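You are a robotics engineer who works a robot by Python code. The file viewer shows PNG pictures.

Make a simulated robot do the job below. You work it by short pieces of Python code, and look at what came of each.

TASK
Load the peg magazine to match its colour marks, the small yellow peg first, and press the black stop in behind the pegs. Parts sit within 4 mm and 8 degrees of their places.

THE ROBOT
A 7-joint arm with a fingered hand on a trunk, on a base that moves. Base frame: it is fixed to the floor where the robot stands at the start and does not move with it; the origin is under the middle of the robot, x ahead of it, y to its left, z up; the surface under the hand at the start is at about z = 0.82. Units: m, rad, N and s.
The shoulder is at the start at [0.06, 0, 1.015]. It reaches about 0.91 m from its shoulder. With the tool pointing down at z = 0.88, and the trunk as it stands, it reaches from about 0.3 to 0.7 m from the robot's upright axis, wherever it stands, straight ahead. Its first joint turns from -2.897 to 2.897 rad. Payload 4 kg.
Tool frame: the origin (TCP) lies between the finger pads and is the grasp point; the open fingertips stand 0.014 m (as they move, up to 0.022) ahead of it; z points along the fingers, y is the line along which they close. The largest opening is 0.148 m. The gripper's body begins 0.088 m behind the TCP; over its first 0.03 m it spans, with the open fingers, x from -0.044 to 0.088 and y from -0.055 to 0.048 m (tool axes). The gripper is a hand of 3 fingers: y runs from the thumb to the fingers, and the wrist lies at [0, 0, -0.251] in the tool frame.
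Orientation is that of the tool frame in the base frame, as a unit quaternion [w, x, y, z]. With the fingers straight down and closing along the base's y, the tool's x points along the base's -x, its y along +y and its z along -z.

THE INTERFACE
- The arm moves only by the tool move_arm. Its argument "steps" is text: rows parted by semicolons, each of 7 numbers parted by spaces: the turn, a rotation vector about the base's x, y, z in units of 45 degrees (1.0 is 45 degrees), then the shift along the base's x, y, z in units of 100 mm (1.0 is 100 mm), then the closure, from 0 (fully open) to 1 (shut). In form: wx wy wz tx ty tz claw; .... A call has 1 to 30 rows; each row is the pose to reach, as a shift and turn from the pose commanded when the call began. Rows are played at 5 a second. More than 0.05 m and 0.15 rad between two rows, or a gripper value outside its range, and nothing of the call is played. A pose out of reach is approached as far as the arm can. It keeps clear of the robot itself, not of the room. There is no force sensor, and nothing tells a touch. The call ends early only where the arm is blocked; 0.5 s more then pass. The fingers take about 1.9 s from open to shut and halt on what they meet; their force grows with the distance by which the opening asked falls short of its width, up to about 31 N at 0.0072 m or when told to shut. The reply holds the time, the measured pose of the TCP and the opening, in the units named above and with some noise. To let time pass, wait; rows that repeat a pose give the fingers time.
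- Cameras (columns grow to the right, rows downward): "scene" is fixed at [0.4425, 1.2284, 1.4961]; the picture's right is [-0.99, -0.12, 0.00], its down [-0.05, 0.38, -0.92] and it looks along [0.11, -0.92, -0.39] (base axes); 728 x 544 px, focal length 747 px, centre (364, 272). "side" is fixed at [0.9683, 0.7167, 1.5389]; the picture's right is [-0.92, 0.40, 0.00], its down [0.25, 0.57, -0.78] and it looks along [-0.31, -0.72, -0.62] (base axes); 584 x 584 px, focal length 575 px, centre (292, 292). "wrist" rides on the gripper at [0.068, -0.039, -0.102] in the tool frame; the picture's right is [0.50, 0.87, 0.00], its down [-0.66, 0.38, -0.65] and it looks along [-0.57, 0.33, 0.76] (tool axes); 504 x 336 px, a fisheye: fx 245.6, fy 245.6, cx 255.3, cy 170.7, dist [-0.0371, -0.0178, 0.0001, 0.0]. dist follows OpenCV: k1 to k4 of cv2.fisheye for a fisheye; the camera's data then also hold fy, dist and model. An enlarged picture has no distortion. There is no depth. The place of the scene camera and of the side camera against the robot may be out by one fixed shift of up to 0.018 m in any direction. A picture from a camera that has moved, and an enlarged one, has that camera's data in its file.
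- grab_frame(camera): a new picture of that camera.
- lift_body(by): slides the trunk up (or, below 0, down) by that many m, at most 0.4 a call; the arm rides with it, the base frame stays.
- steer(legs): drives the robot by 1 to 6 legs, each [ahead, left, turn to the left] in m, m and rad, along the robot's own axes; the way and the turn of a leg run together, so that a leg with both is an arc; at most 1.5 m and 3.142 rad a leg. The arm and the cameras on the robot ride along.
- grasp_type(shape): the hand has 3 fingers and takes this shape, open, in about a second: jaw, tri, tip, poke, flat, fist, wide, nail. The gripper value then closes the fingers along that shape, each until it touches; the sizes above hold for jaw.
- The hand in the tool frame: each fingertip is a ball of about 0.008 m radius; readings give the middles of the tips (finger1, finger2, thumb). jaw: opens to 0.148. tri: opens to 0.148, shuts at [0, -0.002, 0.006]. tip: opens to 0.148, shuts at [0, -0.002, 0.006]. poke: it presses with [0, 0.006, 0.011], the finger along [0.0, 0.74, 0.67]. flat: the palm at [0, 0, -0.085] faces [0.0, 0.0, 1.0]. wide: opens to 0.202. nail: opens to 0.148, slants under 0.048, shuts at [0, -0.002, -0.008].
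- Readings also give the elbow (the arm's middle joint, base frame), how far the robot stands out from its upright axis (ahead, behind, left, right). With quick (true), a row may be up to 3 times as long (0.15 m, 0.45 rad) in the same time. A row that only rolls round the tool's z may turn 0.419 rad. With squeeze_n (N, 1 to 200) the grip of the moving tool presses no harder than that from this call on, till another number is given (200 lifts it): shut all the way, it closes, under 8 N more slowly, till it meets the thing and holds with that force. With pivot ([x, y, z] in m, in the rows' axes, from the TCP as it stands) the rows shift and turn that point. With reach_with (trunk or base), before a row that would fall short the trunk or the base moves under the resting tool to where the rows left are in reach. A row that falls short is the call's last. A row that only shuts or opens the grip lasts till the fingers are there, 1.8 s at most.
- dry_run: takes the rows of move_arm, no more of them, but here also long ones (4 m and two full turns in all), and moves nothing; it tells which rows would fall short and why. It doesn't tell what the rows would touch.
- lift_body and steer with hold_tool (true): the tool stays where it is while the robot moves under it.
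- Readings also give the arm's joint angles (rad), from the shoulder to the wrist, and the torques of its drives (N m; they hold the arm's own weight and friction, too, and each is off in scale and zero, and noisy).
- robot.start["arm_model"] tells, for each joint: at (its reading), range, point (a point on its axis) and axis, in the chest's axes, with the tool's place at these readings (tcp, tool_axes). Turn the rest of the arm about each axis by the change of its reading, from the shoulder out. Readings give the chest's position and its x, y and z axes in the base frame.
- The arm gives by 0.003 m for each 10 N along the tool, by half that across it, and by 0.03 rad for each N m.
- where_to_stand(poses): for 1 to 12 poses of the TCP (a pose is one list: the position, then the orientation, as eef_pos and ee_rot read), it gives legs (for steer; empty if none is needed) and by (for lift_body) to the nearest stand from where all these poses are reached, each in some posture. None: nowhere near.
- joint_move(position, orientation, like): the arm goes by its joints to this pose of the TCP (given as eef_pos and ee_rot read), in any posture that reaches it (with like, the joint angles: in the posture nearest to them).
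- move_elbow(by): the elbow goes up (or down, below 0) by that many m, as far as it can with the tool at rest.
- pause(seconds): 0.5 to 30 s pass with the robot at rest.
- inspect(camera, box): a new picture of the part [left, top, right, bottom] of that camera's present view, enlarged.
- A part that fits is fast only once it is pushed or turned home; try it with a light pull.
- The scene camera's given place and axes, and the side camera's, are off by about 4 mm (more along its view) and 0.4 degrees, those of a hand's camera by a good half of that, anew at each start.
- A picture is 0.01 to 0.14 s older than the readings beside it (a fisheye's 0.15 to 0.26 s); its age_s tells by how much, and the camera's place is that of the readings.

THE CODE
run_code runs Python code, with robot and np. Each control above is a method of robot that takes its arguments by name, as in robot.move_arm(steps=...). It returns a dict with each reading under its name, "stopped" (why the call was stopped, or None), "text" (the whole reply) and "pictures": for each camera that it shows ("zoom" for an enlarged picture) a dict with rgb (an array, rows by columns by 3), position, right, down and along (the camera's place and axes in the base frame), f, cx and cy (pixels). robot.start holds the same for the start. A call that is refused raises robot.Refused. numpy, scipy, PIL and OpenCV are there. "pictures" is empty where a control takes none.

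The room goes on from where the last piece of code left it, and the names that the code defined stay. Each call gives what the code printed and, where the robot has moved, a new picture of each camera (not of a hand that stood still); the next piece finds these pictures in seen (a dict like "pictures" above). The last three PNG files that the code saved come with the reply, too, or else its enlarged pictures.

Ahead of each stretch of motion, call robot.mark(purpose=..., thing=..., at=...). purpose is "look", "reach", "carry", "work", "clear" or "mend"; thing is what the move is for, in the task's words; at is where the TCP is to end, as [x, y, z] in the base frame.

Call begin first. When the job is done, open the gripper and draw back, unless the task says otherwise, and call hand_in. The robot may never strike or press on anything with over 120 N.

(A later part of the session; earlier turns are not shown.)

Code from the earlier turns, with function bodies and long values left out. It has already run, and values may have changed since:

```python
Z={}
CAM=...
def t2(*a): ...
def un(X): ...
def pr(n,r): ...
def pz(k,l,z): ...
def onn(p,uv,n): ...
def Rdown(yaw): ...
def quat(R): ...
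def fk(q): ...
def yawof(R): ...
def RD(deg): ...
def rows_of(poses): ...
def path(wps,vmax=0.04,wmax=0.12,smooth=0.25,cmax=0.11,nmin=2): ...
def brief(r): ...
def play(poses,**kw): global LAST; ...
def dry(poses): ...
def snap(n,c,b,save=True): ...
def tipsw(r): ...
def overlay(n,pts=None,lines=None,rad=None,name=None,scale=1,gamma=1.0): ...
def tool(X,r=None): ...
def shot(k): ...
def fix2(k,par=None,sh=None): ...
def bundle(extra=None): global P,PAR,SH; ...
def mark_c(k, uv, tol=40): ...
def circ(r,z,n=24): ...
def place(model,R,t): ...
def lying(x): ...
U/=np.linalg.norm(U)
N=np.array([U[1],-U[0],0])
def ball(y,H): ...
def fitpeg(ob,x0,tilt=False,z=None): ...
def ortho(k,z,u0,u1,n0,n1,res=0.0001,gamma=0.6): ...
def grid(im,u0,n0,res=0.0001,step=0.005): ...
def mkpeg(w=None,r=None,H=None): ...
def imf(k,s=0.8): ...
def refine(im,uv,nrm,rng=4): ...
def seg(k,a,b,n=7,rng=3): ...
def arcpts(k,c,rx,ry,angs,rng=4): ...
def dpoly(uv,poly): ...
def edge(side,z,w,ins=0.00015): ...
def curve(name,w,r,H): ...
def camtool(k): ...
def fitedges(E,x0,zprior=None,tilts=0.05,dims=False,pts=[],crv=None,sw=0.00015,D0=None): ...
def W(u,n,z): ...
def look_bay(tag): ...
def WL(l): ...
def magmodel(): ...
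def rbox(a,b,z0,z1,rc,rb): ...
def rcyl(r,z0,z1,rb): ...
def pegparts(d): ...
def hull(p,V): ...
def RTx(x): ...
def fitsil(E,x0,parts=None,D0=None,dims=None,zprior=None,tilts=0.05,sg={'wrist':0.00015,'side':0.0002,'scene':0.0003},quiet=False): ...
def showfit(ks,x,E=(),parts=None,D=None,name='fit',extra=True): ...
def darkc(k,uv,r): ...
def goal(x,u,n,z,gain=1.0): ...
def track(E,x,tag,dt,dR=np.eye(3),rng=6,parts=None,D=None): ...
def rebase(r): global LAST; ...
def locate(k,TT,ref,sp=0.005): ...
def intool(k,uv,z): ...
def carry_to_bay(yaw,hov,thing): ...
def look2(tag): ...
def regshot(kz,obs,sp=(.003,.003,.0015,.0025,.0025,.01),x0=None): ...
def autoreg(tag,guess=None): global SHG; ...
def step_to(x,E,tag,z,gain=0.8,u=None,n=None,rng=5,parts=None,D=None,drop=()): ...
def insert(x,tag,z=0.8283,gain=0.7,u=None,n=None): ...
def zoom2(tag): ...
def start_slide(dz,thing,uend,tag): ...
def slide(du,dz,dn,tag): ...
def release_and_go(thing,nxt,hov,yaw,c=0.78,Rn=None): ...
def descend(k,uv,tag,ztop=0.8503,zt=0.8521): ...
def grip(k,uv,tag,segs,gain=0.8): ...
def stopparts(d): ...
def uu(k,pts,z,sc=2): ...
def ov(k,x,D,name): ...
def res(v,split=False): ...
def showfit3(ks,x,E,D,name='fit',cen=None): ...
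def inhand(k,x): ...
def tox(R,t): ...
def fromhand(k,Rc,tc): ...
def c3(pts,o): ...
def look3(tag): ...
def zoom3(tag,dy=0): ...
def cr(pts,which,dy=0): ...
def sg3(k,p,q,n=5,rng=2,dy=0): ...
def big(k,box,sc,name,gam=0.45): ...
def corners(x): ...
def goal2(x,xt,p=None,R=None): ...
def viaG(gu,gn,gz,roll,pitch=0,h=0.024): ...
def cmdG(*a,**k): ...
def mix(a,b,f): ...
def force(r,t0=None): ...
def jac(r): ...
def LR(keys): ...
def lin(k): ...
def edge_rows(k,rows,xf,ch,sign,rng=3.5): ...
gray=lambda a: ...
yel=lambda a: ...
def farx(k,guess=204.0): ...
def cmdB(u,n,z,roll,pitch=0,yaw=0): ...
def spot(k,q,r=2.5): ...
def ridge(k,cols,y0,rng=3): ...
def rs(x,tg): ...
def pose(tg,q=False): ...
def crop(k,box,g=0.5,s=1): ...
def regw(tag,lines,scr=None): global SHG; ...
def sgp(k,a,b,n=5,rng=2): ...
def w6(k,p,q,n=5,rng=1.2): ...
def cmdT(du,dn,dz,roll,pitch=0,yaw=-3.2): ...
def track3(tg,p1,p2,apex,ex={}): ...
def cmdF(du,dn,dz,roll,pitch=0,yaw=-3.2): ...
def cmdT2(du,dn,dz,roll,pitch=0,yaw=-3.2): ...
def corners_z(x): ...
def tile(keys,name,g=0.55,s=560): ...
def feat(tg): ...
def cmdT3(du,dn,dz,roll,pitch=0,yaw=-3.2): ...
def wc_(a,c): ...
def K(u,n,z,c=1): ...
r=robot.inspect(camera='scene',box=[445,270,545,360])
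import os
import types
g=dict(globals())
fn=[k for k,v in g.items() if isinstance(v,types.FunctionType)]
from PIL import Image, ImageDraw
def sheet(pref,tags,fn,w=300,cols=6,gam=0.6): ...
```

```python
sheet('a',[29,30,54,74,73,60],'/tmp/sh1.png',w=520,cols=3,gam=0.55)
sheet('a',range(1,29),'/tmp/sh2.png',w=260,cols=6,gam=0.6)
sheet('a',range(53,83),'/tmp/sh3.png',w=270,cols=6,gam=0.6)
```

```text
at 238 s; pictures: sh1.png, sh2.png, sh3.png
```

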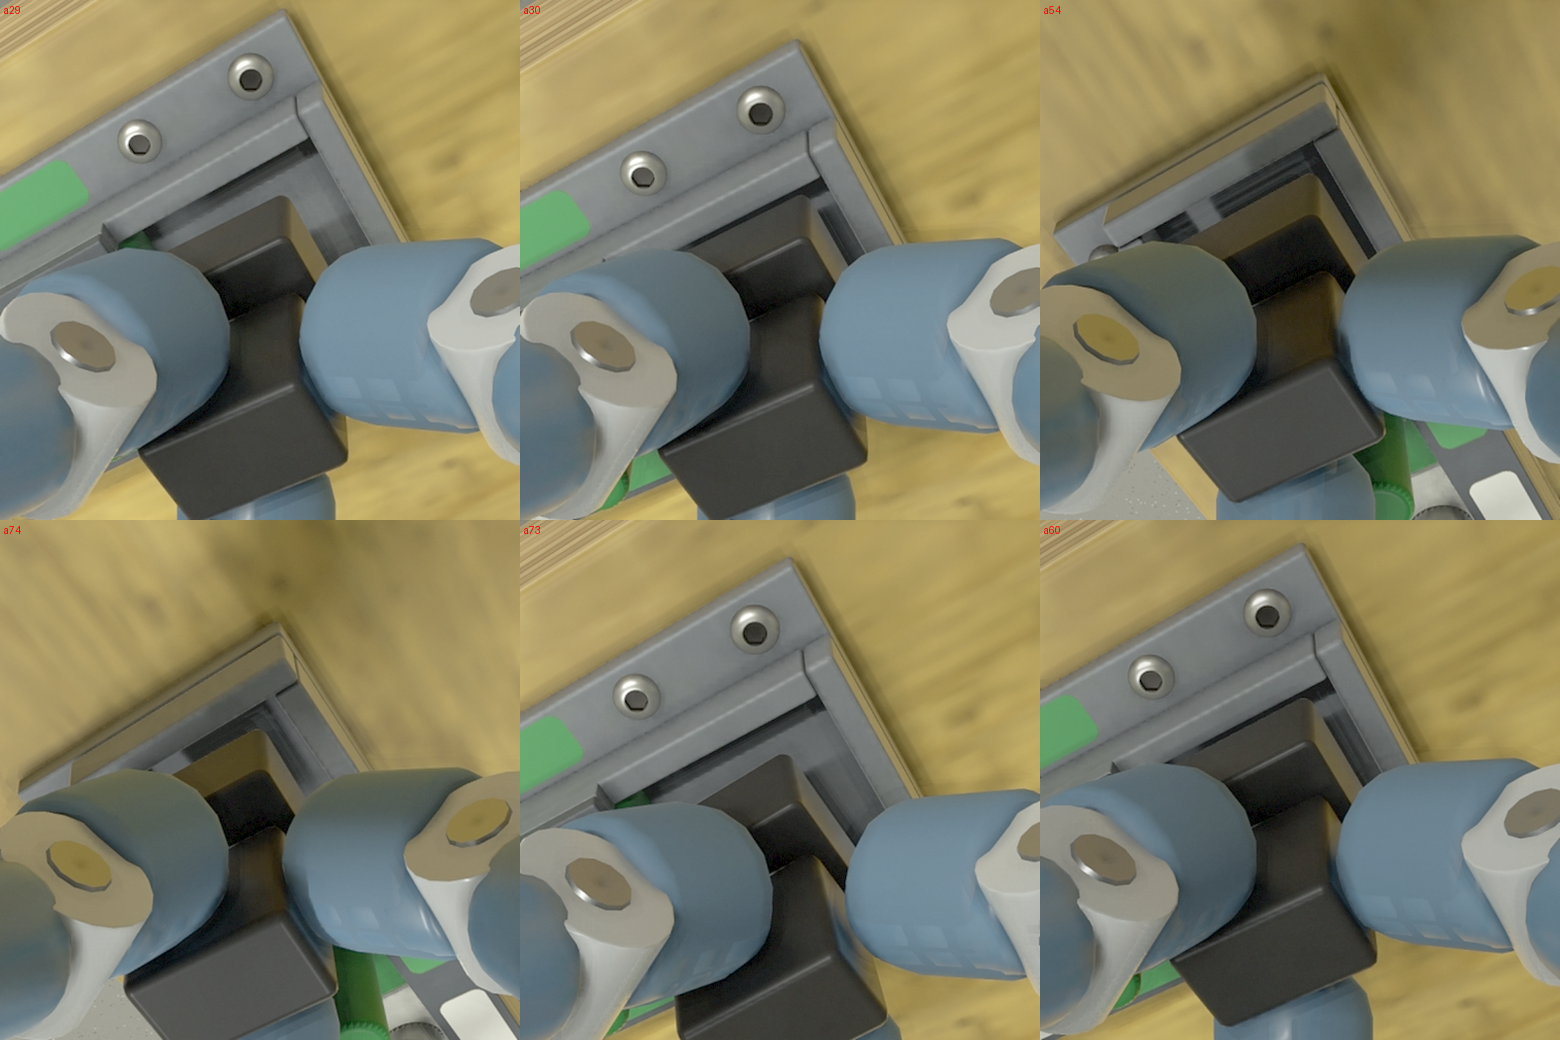

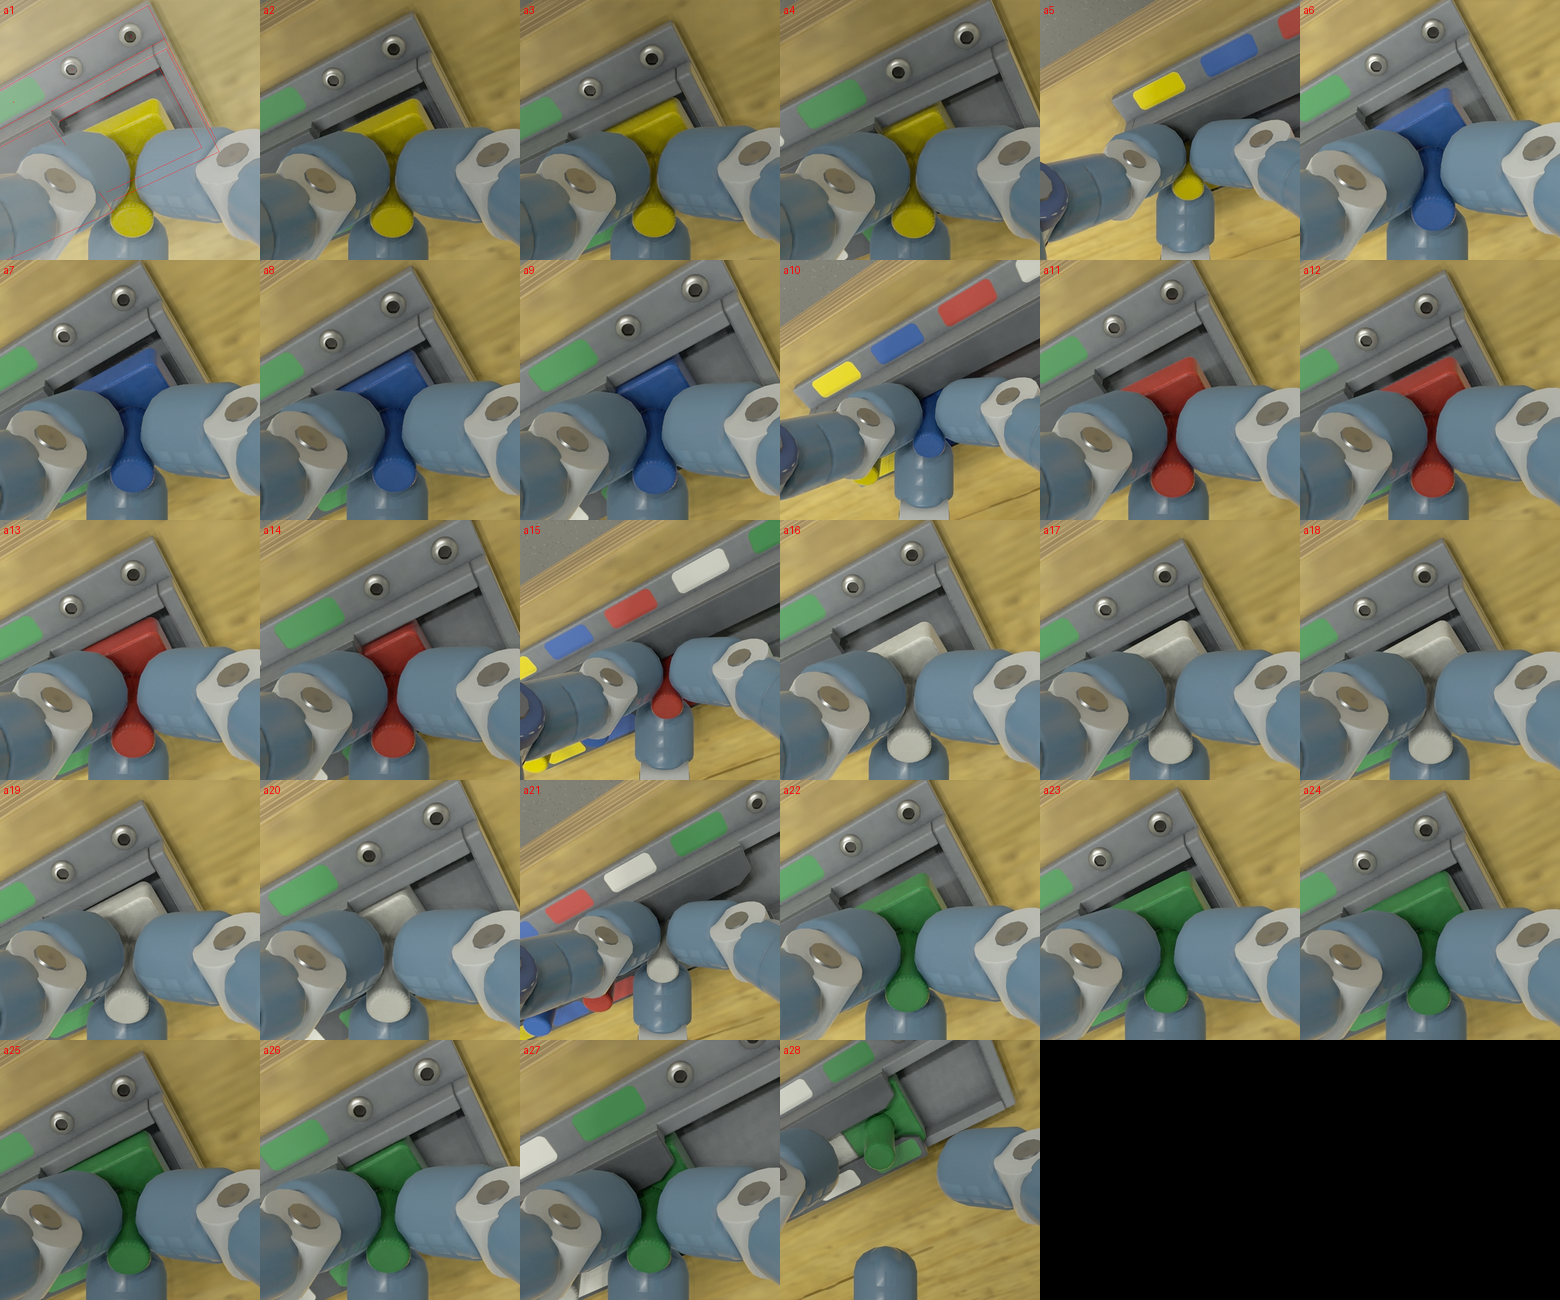

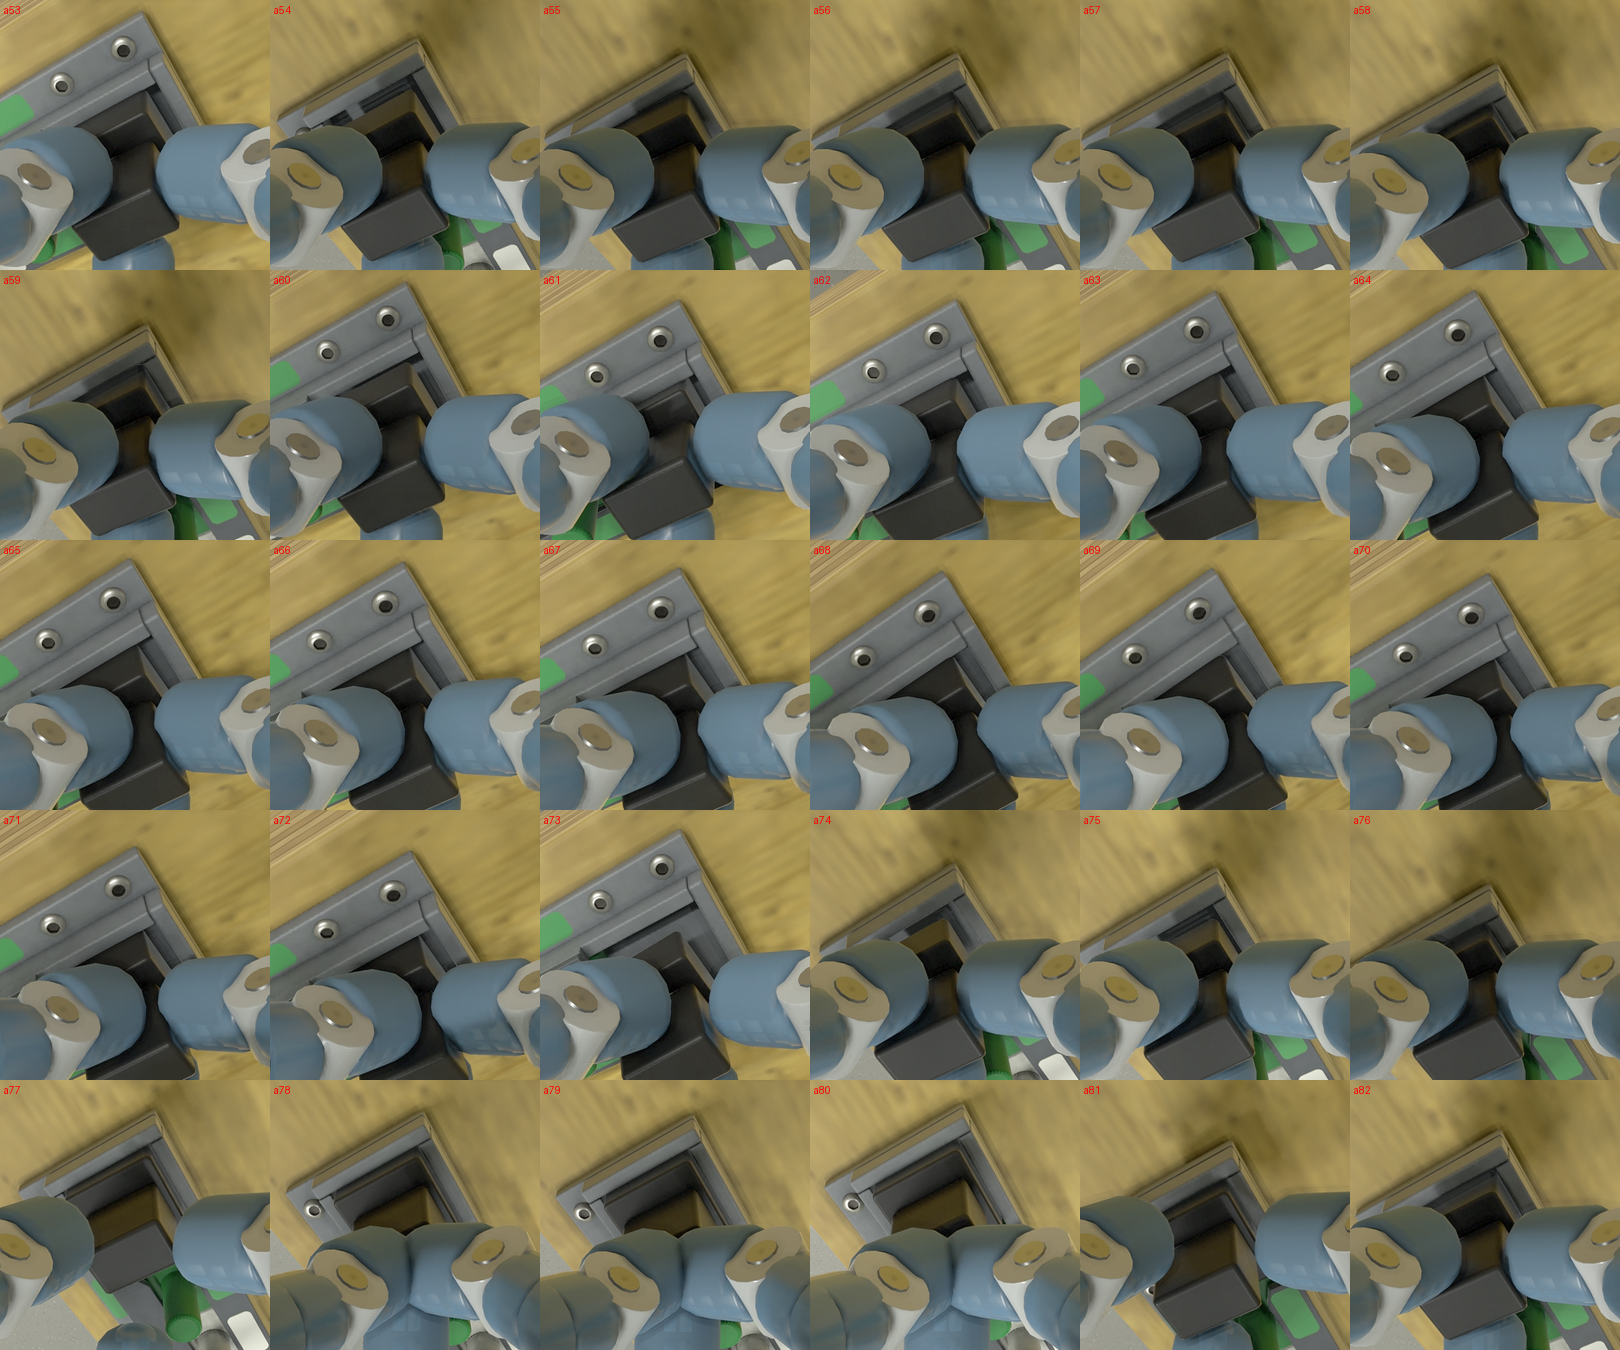

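```python
r=robot.inspect(camera='scene',box=[462,285,532,340]); P=r['pictures']['zoom']
Image.fromarray(P['rgb']).resize((1456,int(1456*P['rgb'].shape[0]/P['rgb'].shape[1])),Image.BICUBIC).save('/tmp/c_now.png')
print(P['rgb'].shape,{k:(np.round(v,4) if k!='rgb' else None) for k,v in P.items() if k!='rgb' and not isinstance(v,str)})
print([k for k in Z.keys() if not k[1:].isdigit()])
for k in ['a28','a77','all77']:
    Image.open(k+'.png').save('/tmp/'+k+'.png') if k!='all77' else None
print(type(CAM), list(CAM.keys())[:5] if hasattr(CAM,'keys') else None)
print(Z['a77'].keys())
```

```text
(544, 728, 3) {'position': array([0.4425, 1.2284, 1.4961]), 'right': array([-0.9924, -0.1227,  0.    ]), 'down': array([-0.0474,  0.383 , -0.9225]), 'along': array([ 0.1132, -0.9155, -0.386 ]), 'f': np.float64(7391.6), 'cx': np.float64(-951.5), 'cy': np.float64(-128.6), 'age_s': np.float64(0.063)}
['mag', 'tray', 'yel', 'mag2', 'tray2', 'yel2', 'magw', 'yelw', 'tin', 'stop', 'stop2', 'under', 'trayz', 'tray2z', 'mach', 'base', 'mach2', 'wunder', 's_scene', 's_side', 's_wrist', 'basew', 'bases', 'shelf', 'w1z', 'w2z', 'w3z', 'w4z', 'w5z', 'w6z', 'w7z', 'w8z', 'w9z', 'w10z', 'w11z', 'w12z', 'w13z', 'w14z', 'w15z', 'w16z', 'ts1', 'tc1', 'tc2', 'tc3', 'ms', 'tc7', 'tc8', 'tc9', 'stw', 'tc12', 'tc15', 'st1', 'st2', 'sd', 'sc', 'ch', 'ch2', 'cab_c', 'cab_s', 'hc_s', 'kc1', 'ks1', 'kc2', 'ks2', 'kc3', 'ks3', 't57b', 'all77', 'all77c']
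<class 'dict'> ['mag', 'tray', 'yel', 'h1', 'mag2']
dict_keys(['position', 'right', 'down', 'along', 'f', 'cx', 'cy', 'age_s', 'rgb'])
at 238 s; pictures: c_now.png, a28.png, a77.png
```

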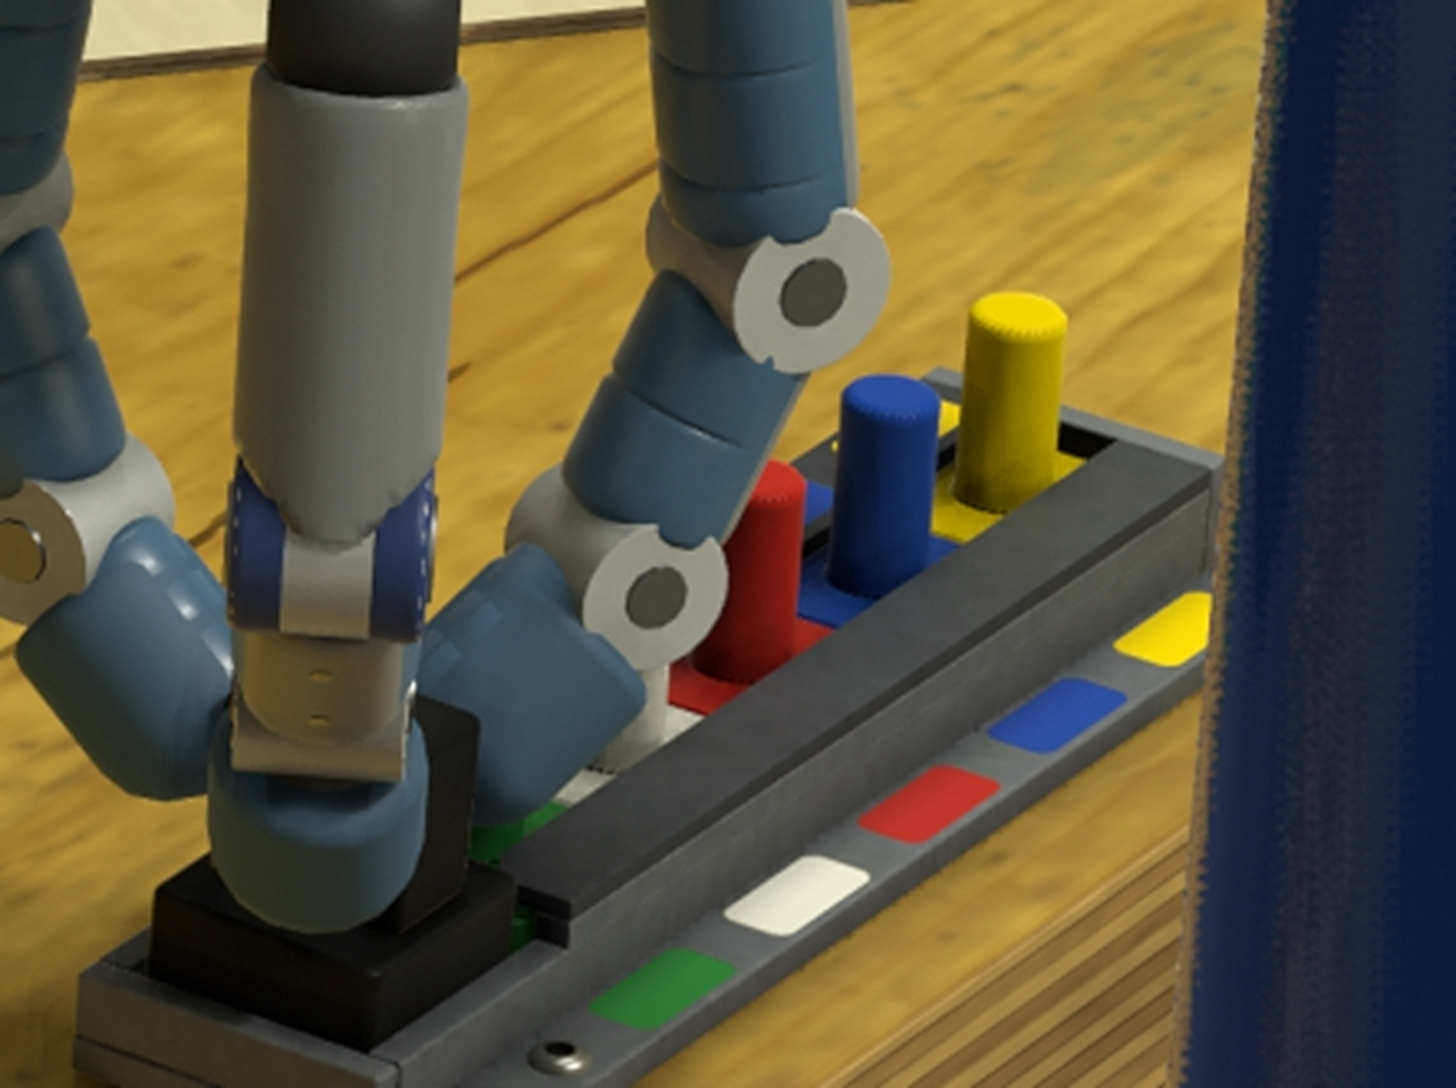

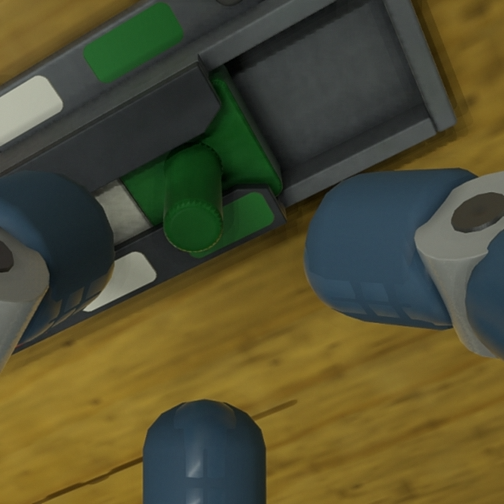

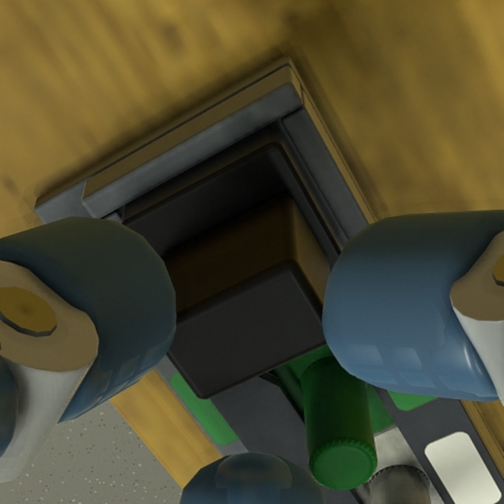

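```python
import cv2
def bp(P,x,y,z):
    d=P['along']+P['right']*(x-P['cx'])/P['f']+P['down']*(y-P['cy'])/P['f']
    return P['position']+d*(z-P['position'][2])/d[2]
def bpn(P,x,y,n):
    d=P['along']+P['right']*(x-P['cx'])/P['f']+P['down']*(y-P['cy'])/P['f']
    return P['position']+d*(n-P['position']@N)/(d@N)
def blob(P,seed,tol=40):
    a=P['rgb'].astype(float); c=a[seed[1]-1:seed[1]+2,seed[0]-1:seed[0]+2].mean((0,1))
    m=(np.linalg.norm(a-c,axis=2)<tol).astype('uint8'); n,l=cv2.connectedComponents(m); mm=l==l[seed[1],seed[0]]
    ys,xs=np.nonzero(mm); return xs.mean(),ys.mean(),len(xs)
M=Z['mag2']
print('flange marks')
for s,t in [((355,362),35),((403,328),90),((451,295),55),((499,262),45),((546,231),80)]:
    x,y,a=blob(M,s,t); X=bp(M,x,y,0.8243); print(round(x,1),round(y,1),a,round(X@U*1e3,2),round(X@N*1e3,2))
print('lip marks')
for s,t in [((247,285),35),((298,252),90),((348,220),55),((395,188),45),((442,157),80)]:
    x,y,a=blob(M,s,t); X=bp(M,x,y,0.8366); print(round(x,1),round(y,1),a,round(X@U*1e3,2),round(X@N*1e3,2))
Image.open('all77c.png').save('/tmp/c_now.png'); Image.open('all77.png').save('/tmp/s_now.png')
print(Z['all77c']['rgb'].shape)
```

```text
flange marks
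353.9 361.8 900 123.59 339.04
404.1 328.0 842 97.68 339.02
452.1 294.5 823 71.7 339.36
499.2 261.8 807 45.65 339.64
545.8 230.2 737 19.68 339.71
lip marks
247.8 284.1 883 123.87 372.9
298.1 251.3 810 97.97 373.11
347.3 219.1 808 71.92 373.36
395.2 187.9 781 45.97 373.58
442.2 157.2 712 19.88 373.83
(544, 728, 3)
at 238 s; pictures: c_now.png, s_now.png
```

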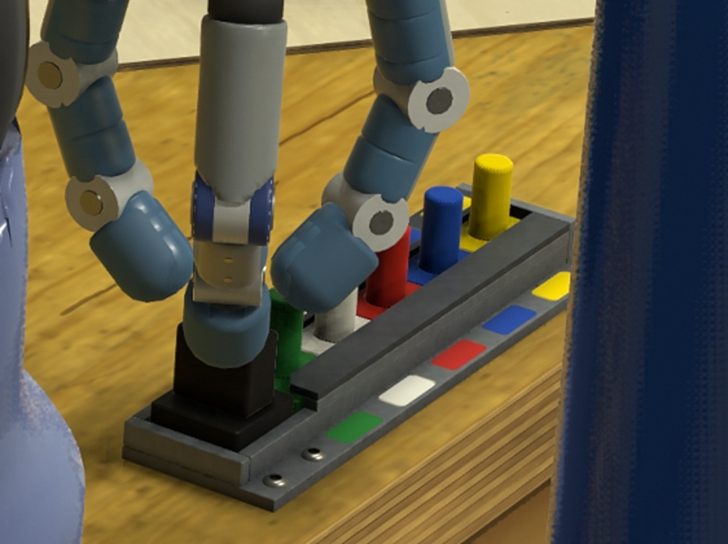

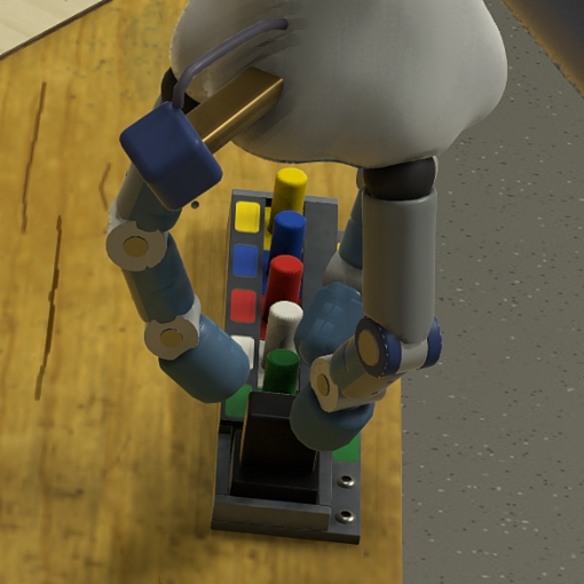

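```python
S=Z['all77']
a=cv2.resize(S['rgb'][150:420,200:380],None,fx=4,fy=4,interpolation=cv2.INTER_CUBIC); Image.fromarray(a).save('/tmp/s_now.png')
print('lip marks side')
for s,t in [((247,217),70),((245,261),35),((243,305),45)]:
    x,y,a=blob(S,s,t); X=bp(S,x,y,0.8366); print(round(x,1),round(y,1),a,round(X@U*1e3,2),round(X@N*1e3,2))
M1=Z['mag']
for s,t in [((259,121),70),((257,167),35),((254,215),45),((252,265),70),((250,316),30)]:
    x,y,a=blob(M1,s,t); X=bp(M1,x,y,0.8366); print('mag',round(x,1),round(y,1),a,round(X@U*1e3,2),round(X@N*1e3,2))
print('stem tops')
for s,t in [((290,177),22),((288,221),16),((286,266),20),((284,312),25),((282,359),14)]:
    x,y,a=blob(S,s,t); X=bp(S,x,y,0.8526); print(round(x,1),round(y,1),a,round(X@U*1e3,2),round(X@N*1e3,2))
C=Z['all77c']
for s,t in [((493,161),18),((443,194),14)]:
    x,y,a=blob(C,s,t); X=bp(C,x,y,0.8526); print('scene',round(x,1),round(y,1),a,round(X@U*1e3,2),round(X@N*1e3,2))
```

```text
lip marks side
247.0 216.3 702 29.37 365.06
244.7 260.2 732 55.21 365.08
242.7 305.4 777 80.96 365.02
mag 258.8 120.6 776 29.5 365.03
mag 256.7 167.1 816 55.23 364.98
mag 254.3 215.2 871 81.06 364.99
mag 252.0 264.7 890 106.81 364.94
mag 249.6 315.9 972 132.55 364.9
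stem tops
292.1 175.4 265 27.8 352.64
290.8 218.7 295 53.45 352.58
287.4 263.5 310 79.31 353.16
286.4 309.3 330 104.68 352.98
282.7 357.0 356 130.51 353.58
scene 494.7 161.4 306 17.6 362.41
scene 445.6 194.0 329 43.55 361.93
at 238 s; pictures: s_now.png
```

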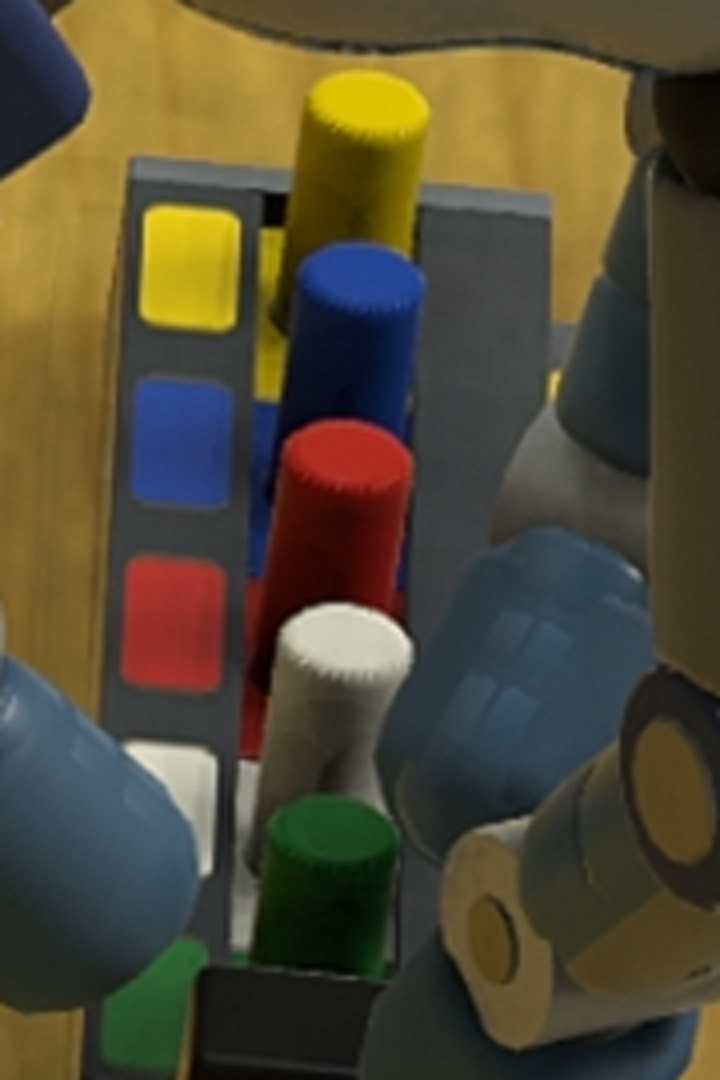

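```python
from scipy.ndimage import map_coordinates, gaussian_filter1d
def prj(P,X):
    d=X-P['position']; z=d@P['along']; return P['cx']+P['f']*(d@P['right'])/z, P['cy']+P['f']*(d@P['down'])/z
def rect(k,u0=120,u1=160,n0=352,n1=376,z=0.831,s=20):
    P=Z[k]; uu,nn=np.meshgrid(np.arange(u0,u1,1/s),np.arange(n1,n0,-1/s))
    X=uu[...,None]*1e-3*U+nn[...,None]*1e-3*N+np.array([0,0,z])
    x,y=prj(P,X); im=P['rgb'].astype(float)
    return np.stack([map_coordinates(im[...,c],[y,x],order=3,mode='nearest') for c in range(3)],-1)
tags=[29,73,31,32,33,38,41,42,46,47,48,49,50,51,62,64,65,66,67,68,69,70,71,72]
ims=[]
for t in tags:
    a=rect(f'a{t}',n0=355,n1=368,s=13); a=(255*(np.clip(a,0,255)/255)**0.55).astype('uint8'); im=Image.fromarray(a); ImageDraw.Draw(im).text((4,4),str(t),fill=(255,0,0)); ims.append(np.asarray(im))
rows=[np.hstack(ims[i:i+3]) for i in range(0,len(ims),3)]
Image.fromarray(np.vstack(rows)).save('/tmp/sh1.png')
```

```text
at 238 s; pictures: sh1.png
```

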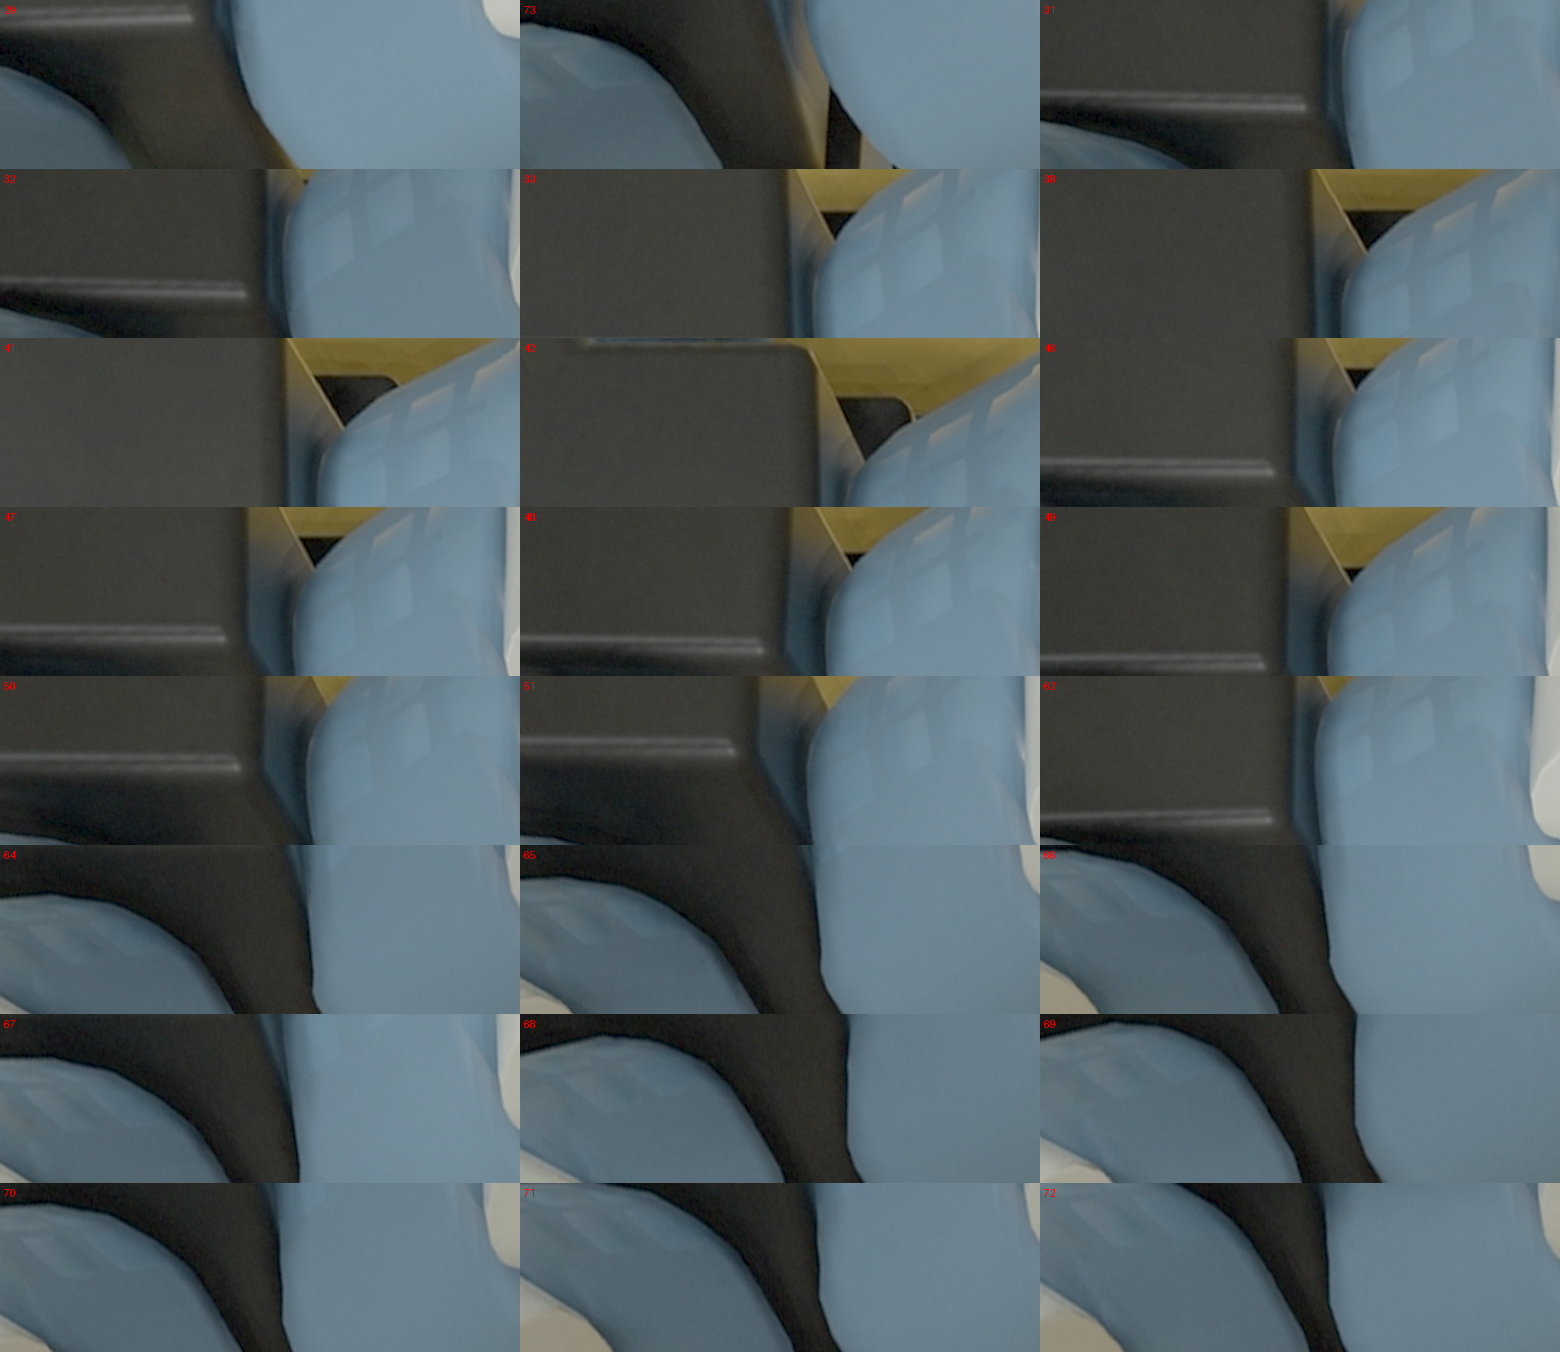

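```python
ims=[]
for t in tags:
    a=rect(f'a{t}',n0=326,n1=339,s=13); a=(255*(np.clip(a,0,255)/255)**0.55).astype('uint8'); im=Image.fromarray(a); ImageDraw.Draw(im).text((4,4),str(t),fill=(255,0,0)); ims.append(np.asarray(im))
rows=[np.hstack(ims[i:i+3]) for i in range(0,len(ims),3)]
Image.fromarray(np.vstack(rows)).save('/tmp/sh1.png')
```

```text
at 238 s; pictures: sh1.png
```

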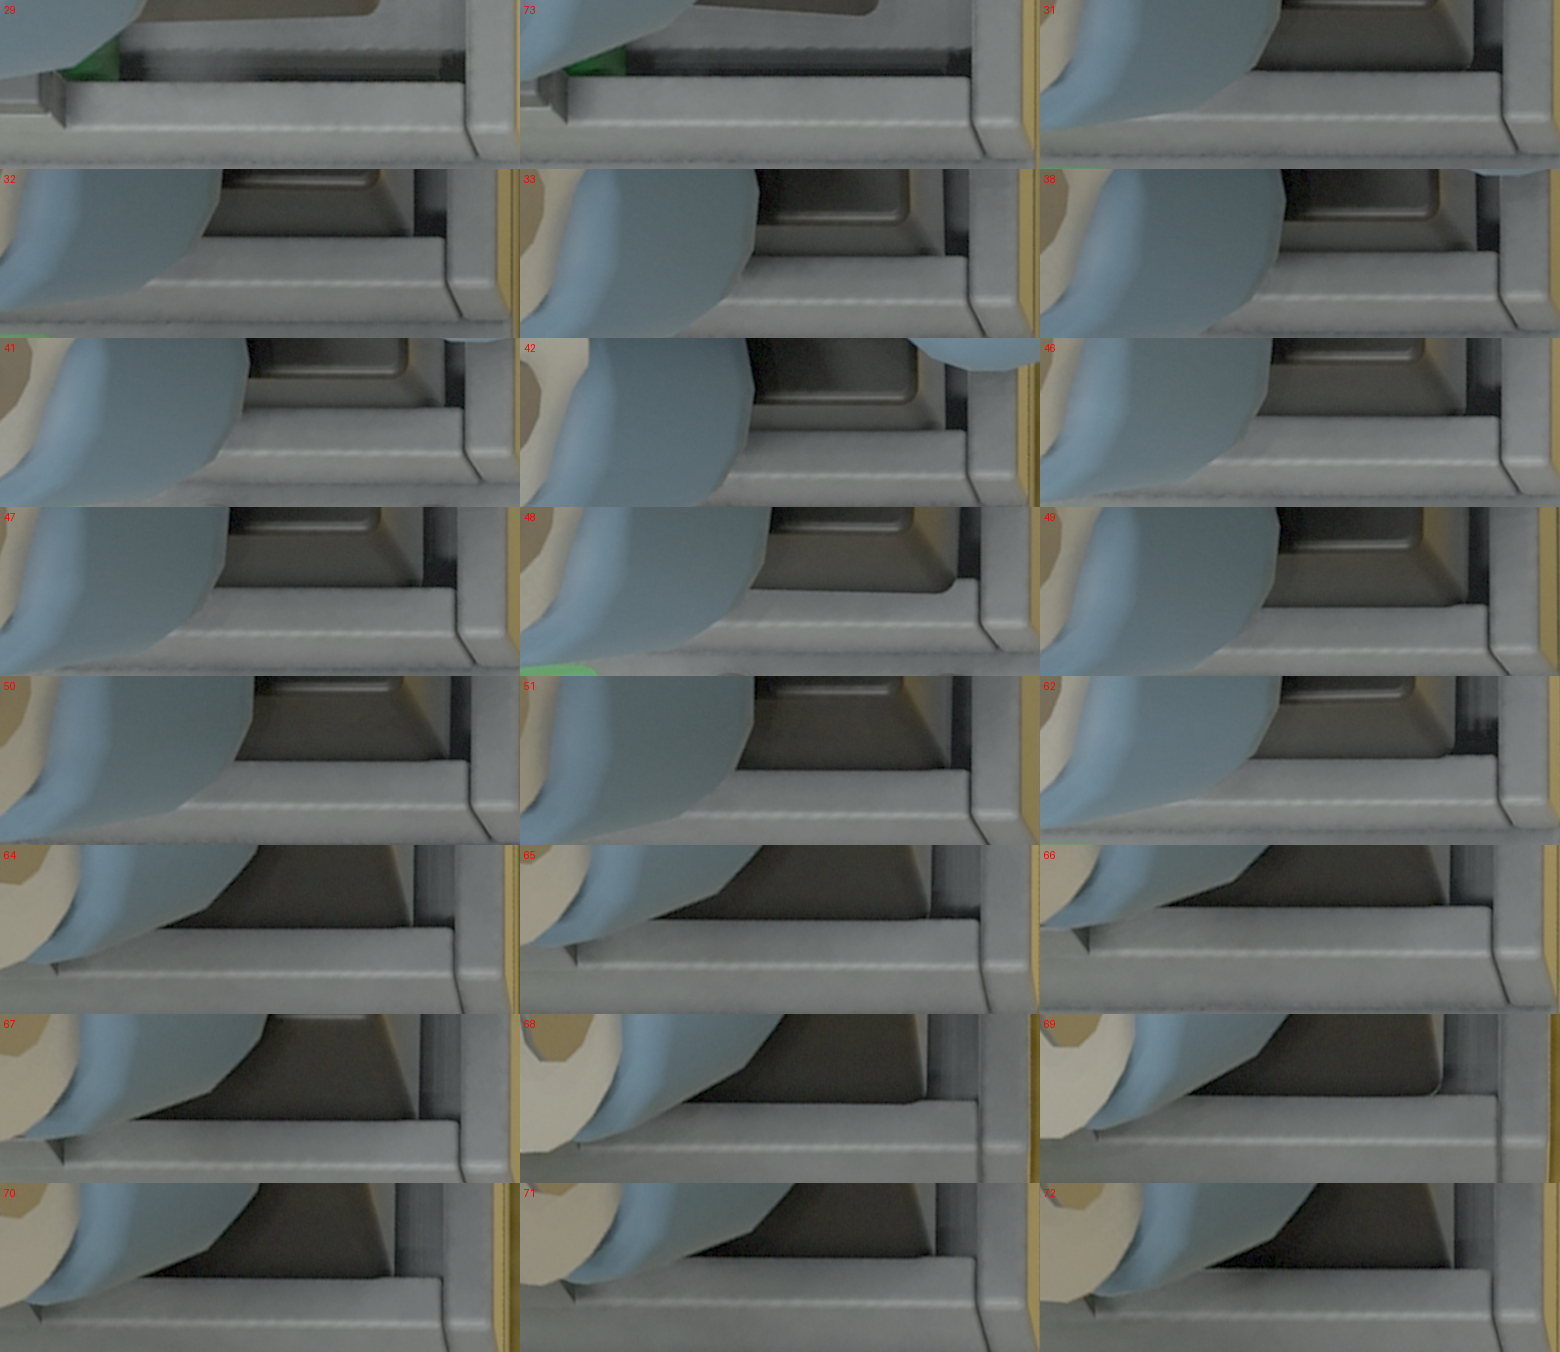

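```python
def edgeprof(k,s=20):
    u0,n1=128,339
    a=rect(k,u0=u0,u1=156,n0=326,n1=n1,s=s); g=a.mean(2); g=gaussian_filter1d(g,6,axis=1)
    blue=gaussian_filter1d(a[...,2]-a[...,0],3,axis=1)
    out=[]
    for j in range(0,g.shape[1],10):
        col=g[:,j]; d=gaussian_filter1d(col,1.0,order=1)
        i=60+np.argmax(d[60:170])
        if blue[max(i-12,0):i+90,j].max()>22: continue
        lo=col[i-10:i-6].mean(); hi=col[i+7:i+12].mean(); mid=(lo+hi)/2
        seg=col[i-6:i+7]; e=i-6+np.interp(mid,np.maximum.accumulate(seg),np.arange(13))
        h=gaussian_filter1d(col,2.0); w=h[i+55:i+85]-np.linspace(h[i+55],h[i+84],30); m=np.argmax(w)
        if 0<m<29: m=m+0.5*(w[m-1]-w[m+1])/(w[m-1]-2*w[m]+w[m+1])
        out.append((u0+j/s,e/s,(i+55+m)/s,lo))
    return np.array(out)
import matplotlib; matplotlib.use('Agg')
```

```text
Traceback (most recent call last):
  File "code220", line 17, in <module>
    import matplotlib; matplotlib.use('Agg')
    ^^^^^^^^^^^^^^^^^
ModuleNotFoundError: No module named 'matplotlib'
at 238 s; pictures: none, as the robot has not moved
```

```python
np.set_printoptions(linewidth=220,suppress=True)
for t in [29,73,31,32,33,38,41,42,45,46,47,49,50,51,62,63,64,65,66,67,68,69,70,71,72]:
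    e=edgeprof(f'a{t}'); e=e[e[:,0]<155]
    # reference: line through highlight
    ok=(e[:,0]>132)&(e[:,0]<152)
    if ok.sum()<6: print(t,'few'); continue
    c=np.polyfit(e[ok,0],e[ok,2],1); res=e[ok,2]-np.polyval(c,e[ok,0]); k2=np.abs(res)<0.08
    if k2.sum()>4: c=np.polyfit(e[ok,0][k2],e[ok,2][k2],1)
    w=np.polyval(c,e[:,0])-e[:,1]
    print(t,'slope %.4f'%c[0],' '.join('%d:%.2f'%(u,w[(e[:,0]>=u-0.6)&(e[:,0]<=u+0.6)].mean()) for u in range(134,155,1) if ((e[:,0]>=u-0.6)&(e[:,0]<=u+0.6)).any()))
```

```text
29 slope 0.0017 134:3.45 135:3.45 136:3.46 137:3.46 138:3.46 139:3.48 140:3.49 141:3.49 142:3.49 143:3.49 144:3.49 145:3.50 146:3.49 147:3.49 148:3.50 149:3.50 150:3.50 151:3.50 152:3.50 153:3.50 154:3.49
73 slope 0.0007 134:3.49 135:3.50 136:3.49 137:3.49 138:3.49 139:3.50 140:3.50 141:3.50 142:3.51 143:3.51 144:3.51 145:3.50 146:3.50 147:3.51 148:3.51 149:3.50 150:3.51 151:3.51 152:3.51 153:3.51 154:3.48
31 slope -0.0839 134:2.66 135:2.76 136:3.19 137:4.25 138:4.15 139:4.05 140:3.96 141:3.87 142:3.78 143:3.70 144:3.61 145:3.52 146:3.44 147:3.35 148:3.25 149:3.17 150:3.09 151:3.01 152:2.93 153:2.86 154:2.79
32 slope -0.1647 134:2.26 135:2.08 136:4.05 137:4.95 138:4.77 139:4.59 140:4.42 141:4.26 142:4.10 143:3.93 144:3.76 145:3.59 146:3.43 147:3.25 148:3.09 149:2.92 150:2.78 151:2.62 152:2.47 153:2.33 154:2.12
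33 slope 0.0058 134:3.94 135:5.27 136:4.02 137:1.82 138:3.13 139:4.97 140:3.30 141:3.31 142:3.32 143:3.33 144:3.33 145:3.34 146:3.35 147:3.35 148:3.36 149:3.35 150:3.37 151:3.43 152:3.44 153:3.47 154:3.44
38 slope 0.0016 134:3.09 135:2.35 136:4.21 137:2.72 138:2.22 139:4.62 140:5.44 141:4.60 142:2.96 143:2.97 144:2.97 145:5.30 146:4.14 147:2.98 148:2.99 149:2.99 150:2.99 151:3.00 152:3.06 153:3.07 154:3.10
41 slope -0.0131 134:5.03 135:4.76 136:2.18 137:0.16 138:0.19 139:2.02 140:5.62 141:5.57 142:5.52 143:3.94 144:3.16 145:3.16 146:3.14 147:3.13 148:3.11 149:3.09 150:3.06 151:3.05 152:3.09 153:3.12 154:3.12
42 slope 0.0296 134:3.32 135:2.93 136:2.08 137:2.40 138:2.76 139:3.51 140:3.50 141:3.87 142:4.63 143:4.66 144:4.69 145:4.72 146:4.72 147:4.73 148:4.76 149:2.72 150:1.71 151:1.79 152:1.84 153:1.92 154:1.93
45 slope -0.1431 134:2.01 135:1.85 136:3.74 137:4.61 138:4.47 139:4.32 140:4.17 141:4.02 142:3.86 143:3.72 144:3.58 145:3.44 146:3.30 147:3.14 148:2.98 149:2.83 150:2.71 151:2.66 152:2.59 153:2.46 154:2.32
46 slope 0.0055 134:3.06 135:1.21 136:2.23 137:3.32 138:3.39 139:3.37 140:3.34 141:3.35 142:3.34 143:3.35 144:3.35 145:3.36 146:3.36 147:3.36 148:3.35 149:3.36 150:3.36 151:3.40 152:3.43 153:3.46 154:3.48
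47 slope 0.0017 134:3.14 135:2.09 136:2.70 137:3.40 138:3.42 139:3.40 140:3.39 141:3.40 142:3.40 143:3.40 144:3.41 145:3.42 146:3.41 147:3.40 148:3.39 149:3.39 150:3.40 151:3.42 152:3.45 153:3.46 154:3.47
49 slope 0.0078 134:4.42 135:4.86 136:5.15 137:3.04 138:3.19 139:3.19 140:3.21 141:3.21 142:3.22 143:3.23 144:3.24 145:3.26 146:3.26 147:3.27 148:3.28 149:3.29 150:3.30 151:3.33 152:3.45 153:3.52 154:3.53
50 slope -0.0024 134:4.38 135:4.22 136:1.85 137:2.48 138:3.23 139:3.43 140:3.42 141:3.40 142:3.39 143:3.38 144:3.38 145:3.37 146:3.37 147:3.37 148:3.36 149:3.35 150:3.35 151:3.35 152:3.34 153:3.38 154:3.43
51 slope 0.0029 134:5.13 135:4.00 136:2.84 137:3.35 138:3.37 139:3.35 140:3.35 141:3.36 142:3.35 143:3.35 144:3.35 145:3.35 146:3.36 147:3.36 148:3.36 149:3.36 150:3.36 151:3.37 152:3.43 153:3.44 154:3.42
62 slope -0.0053 134:4.02 135:3.72 136:2.93 137:3.28 138:3.30 139:3.29 140:3.28 141:3.28 142:3.28 143:3.27 144:3.26 145:3.26 146:3.26 147:3.26 148:3.26 149:3.25 150:3.26 151:3.37 152:3.49 153:3.51 154:3.50
63 slope 0.0017 134:3.24 135:3.37 136:3.36 137:3.35 138:3.35 139:3.35 140:3.34 141:3.34 142:3.34 143:3.34 144:3.34 145:3.34 146:3.34 147:3.33 148:3.33 149:3.37 150:3.43 151:3.45 152:3.46 153:3.43 154:3.56
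64 slope -0.0015 134:3.44 135:3.43 136:3.43 137:3.42 138:3.42 139:3.41 140:3.41 141:3.41 142:3.41 143:3.41 144:3.41 145:3.41 146:3.41 147:3.40 148:3.40 149:3.40 150:3.42 151:3.46 152:3.48 153:3.50 154:3.48
65 slope 0.0011 134:3.47 135:3.47 136:3.46 137:3.45 138:3.45 139:3.44 140:3.44 141:3.44 142:3.44 143:3.44 144:3.43 145:3.43 146:3.43 147:3.42 148:3.43 149:3.42 150:3.45 151:3.51 152:3.53 153:3.54 154:3.54
66 slope 0.0002 134:3.46 135:3.45 136:3.45 137:3.44 138:3.44 139:3.44 140:3.44 141:3.44 142:3.44 143:3.43 144:3.44 145:3.44 146:3.43 147:3.43 148:3.44 149:3.44 150:3.47 151:3.50 152:3.52 153:3.53 154:3.50
67 slope 0.0047 134:3.40 135:3.40 136:3.39 137:3.38 138:3.38 139:3.39 140:3.38 141:3.38 142:3.38 143:3.38 144:3.39 145:3.39 146:3.39 147:3.39 148:3.39 149:3.39 150:3.40 151:3.44 152:3.46 153:3.47 154:3.46
68 slope -0.0026 134:3.39 135:3.39 136:3.39 137:3.38 138:3.36 139:3.36 140:3.35 141:3.34 142:3.33 143:3.33 144:3.33 145:3.31 146:3.29 147:3.28 148:3.27 149:3.26 150:3.33 151:3.49 152:3.53 153:3.51 154:3.48
69 slope 0.0031 134:3.40 135:3.40 136:3.38 137:3.37 138:3.37 139:3.36 140:3.36 141:3.35 142:3.35 143:3.34 144:3.34 145:3.34 146:3.34 147:3.35 148:3.36 149:3.39 150:3.45 151:3.49 152:3.50 153:3.50 154:3.48
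70 slope 0.0046 134:3.39 135:3.39 136:3.39 137:3.38 138:3.38 139:3.38 140:3.37 141:3.36 142:3.36 143:3.36 144:3.37 145:3.36 146:3.36 147:3.35 148:3.35 149:3.42 150:3.49 151:3.50 152:3.50 153:3.47 154:3.28
71 slope 0.0032 134:3.39 135:3.42 136:3.40 137:3.39 138:3.39 139:3.39 140:3.38 141:3.38 142:3.38 143:3.38 144:3.37 145:3.36 146:3.37 147:3.36 148:3.36 149:3.35 150:3.37 151:3.45 152:3.50 153:3.50 154:3.47
72 slope 0.0007 134:3.57 135:3.58 136:3.57 137:3.56 138:3.53 139:3.50 140:3.49 141:3.50 142:3.49 143:3.49 144:3.49 145:3.49 146:3.49 147:3.49 148:3.49 149:3.49 150:3.50 151:3.50 152:3.51 153:3.52 154:3.50
at 238 s; pictures: none, as the robot has not moved
```

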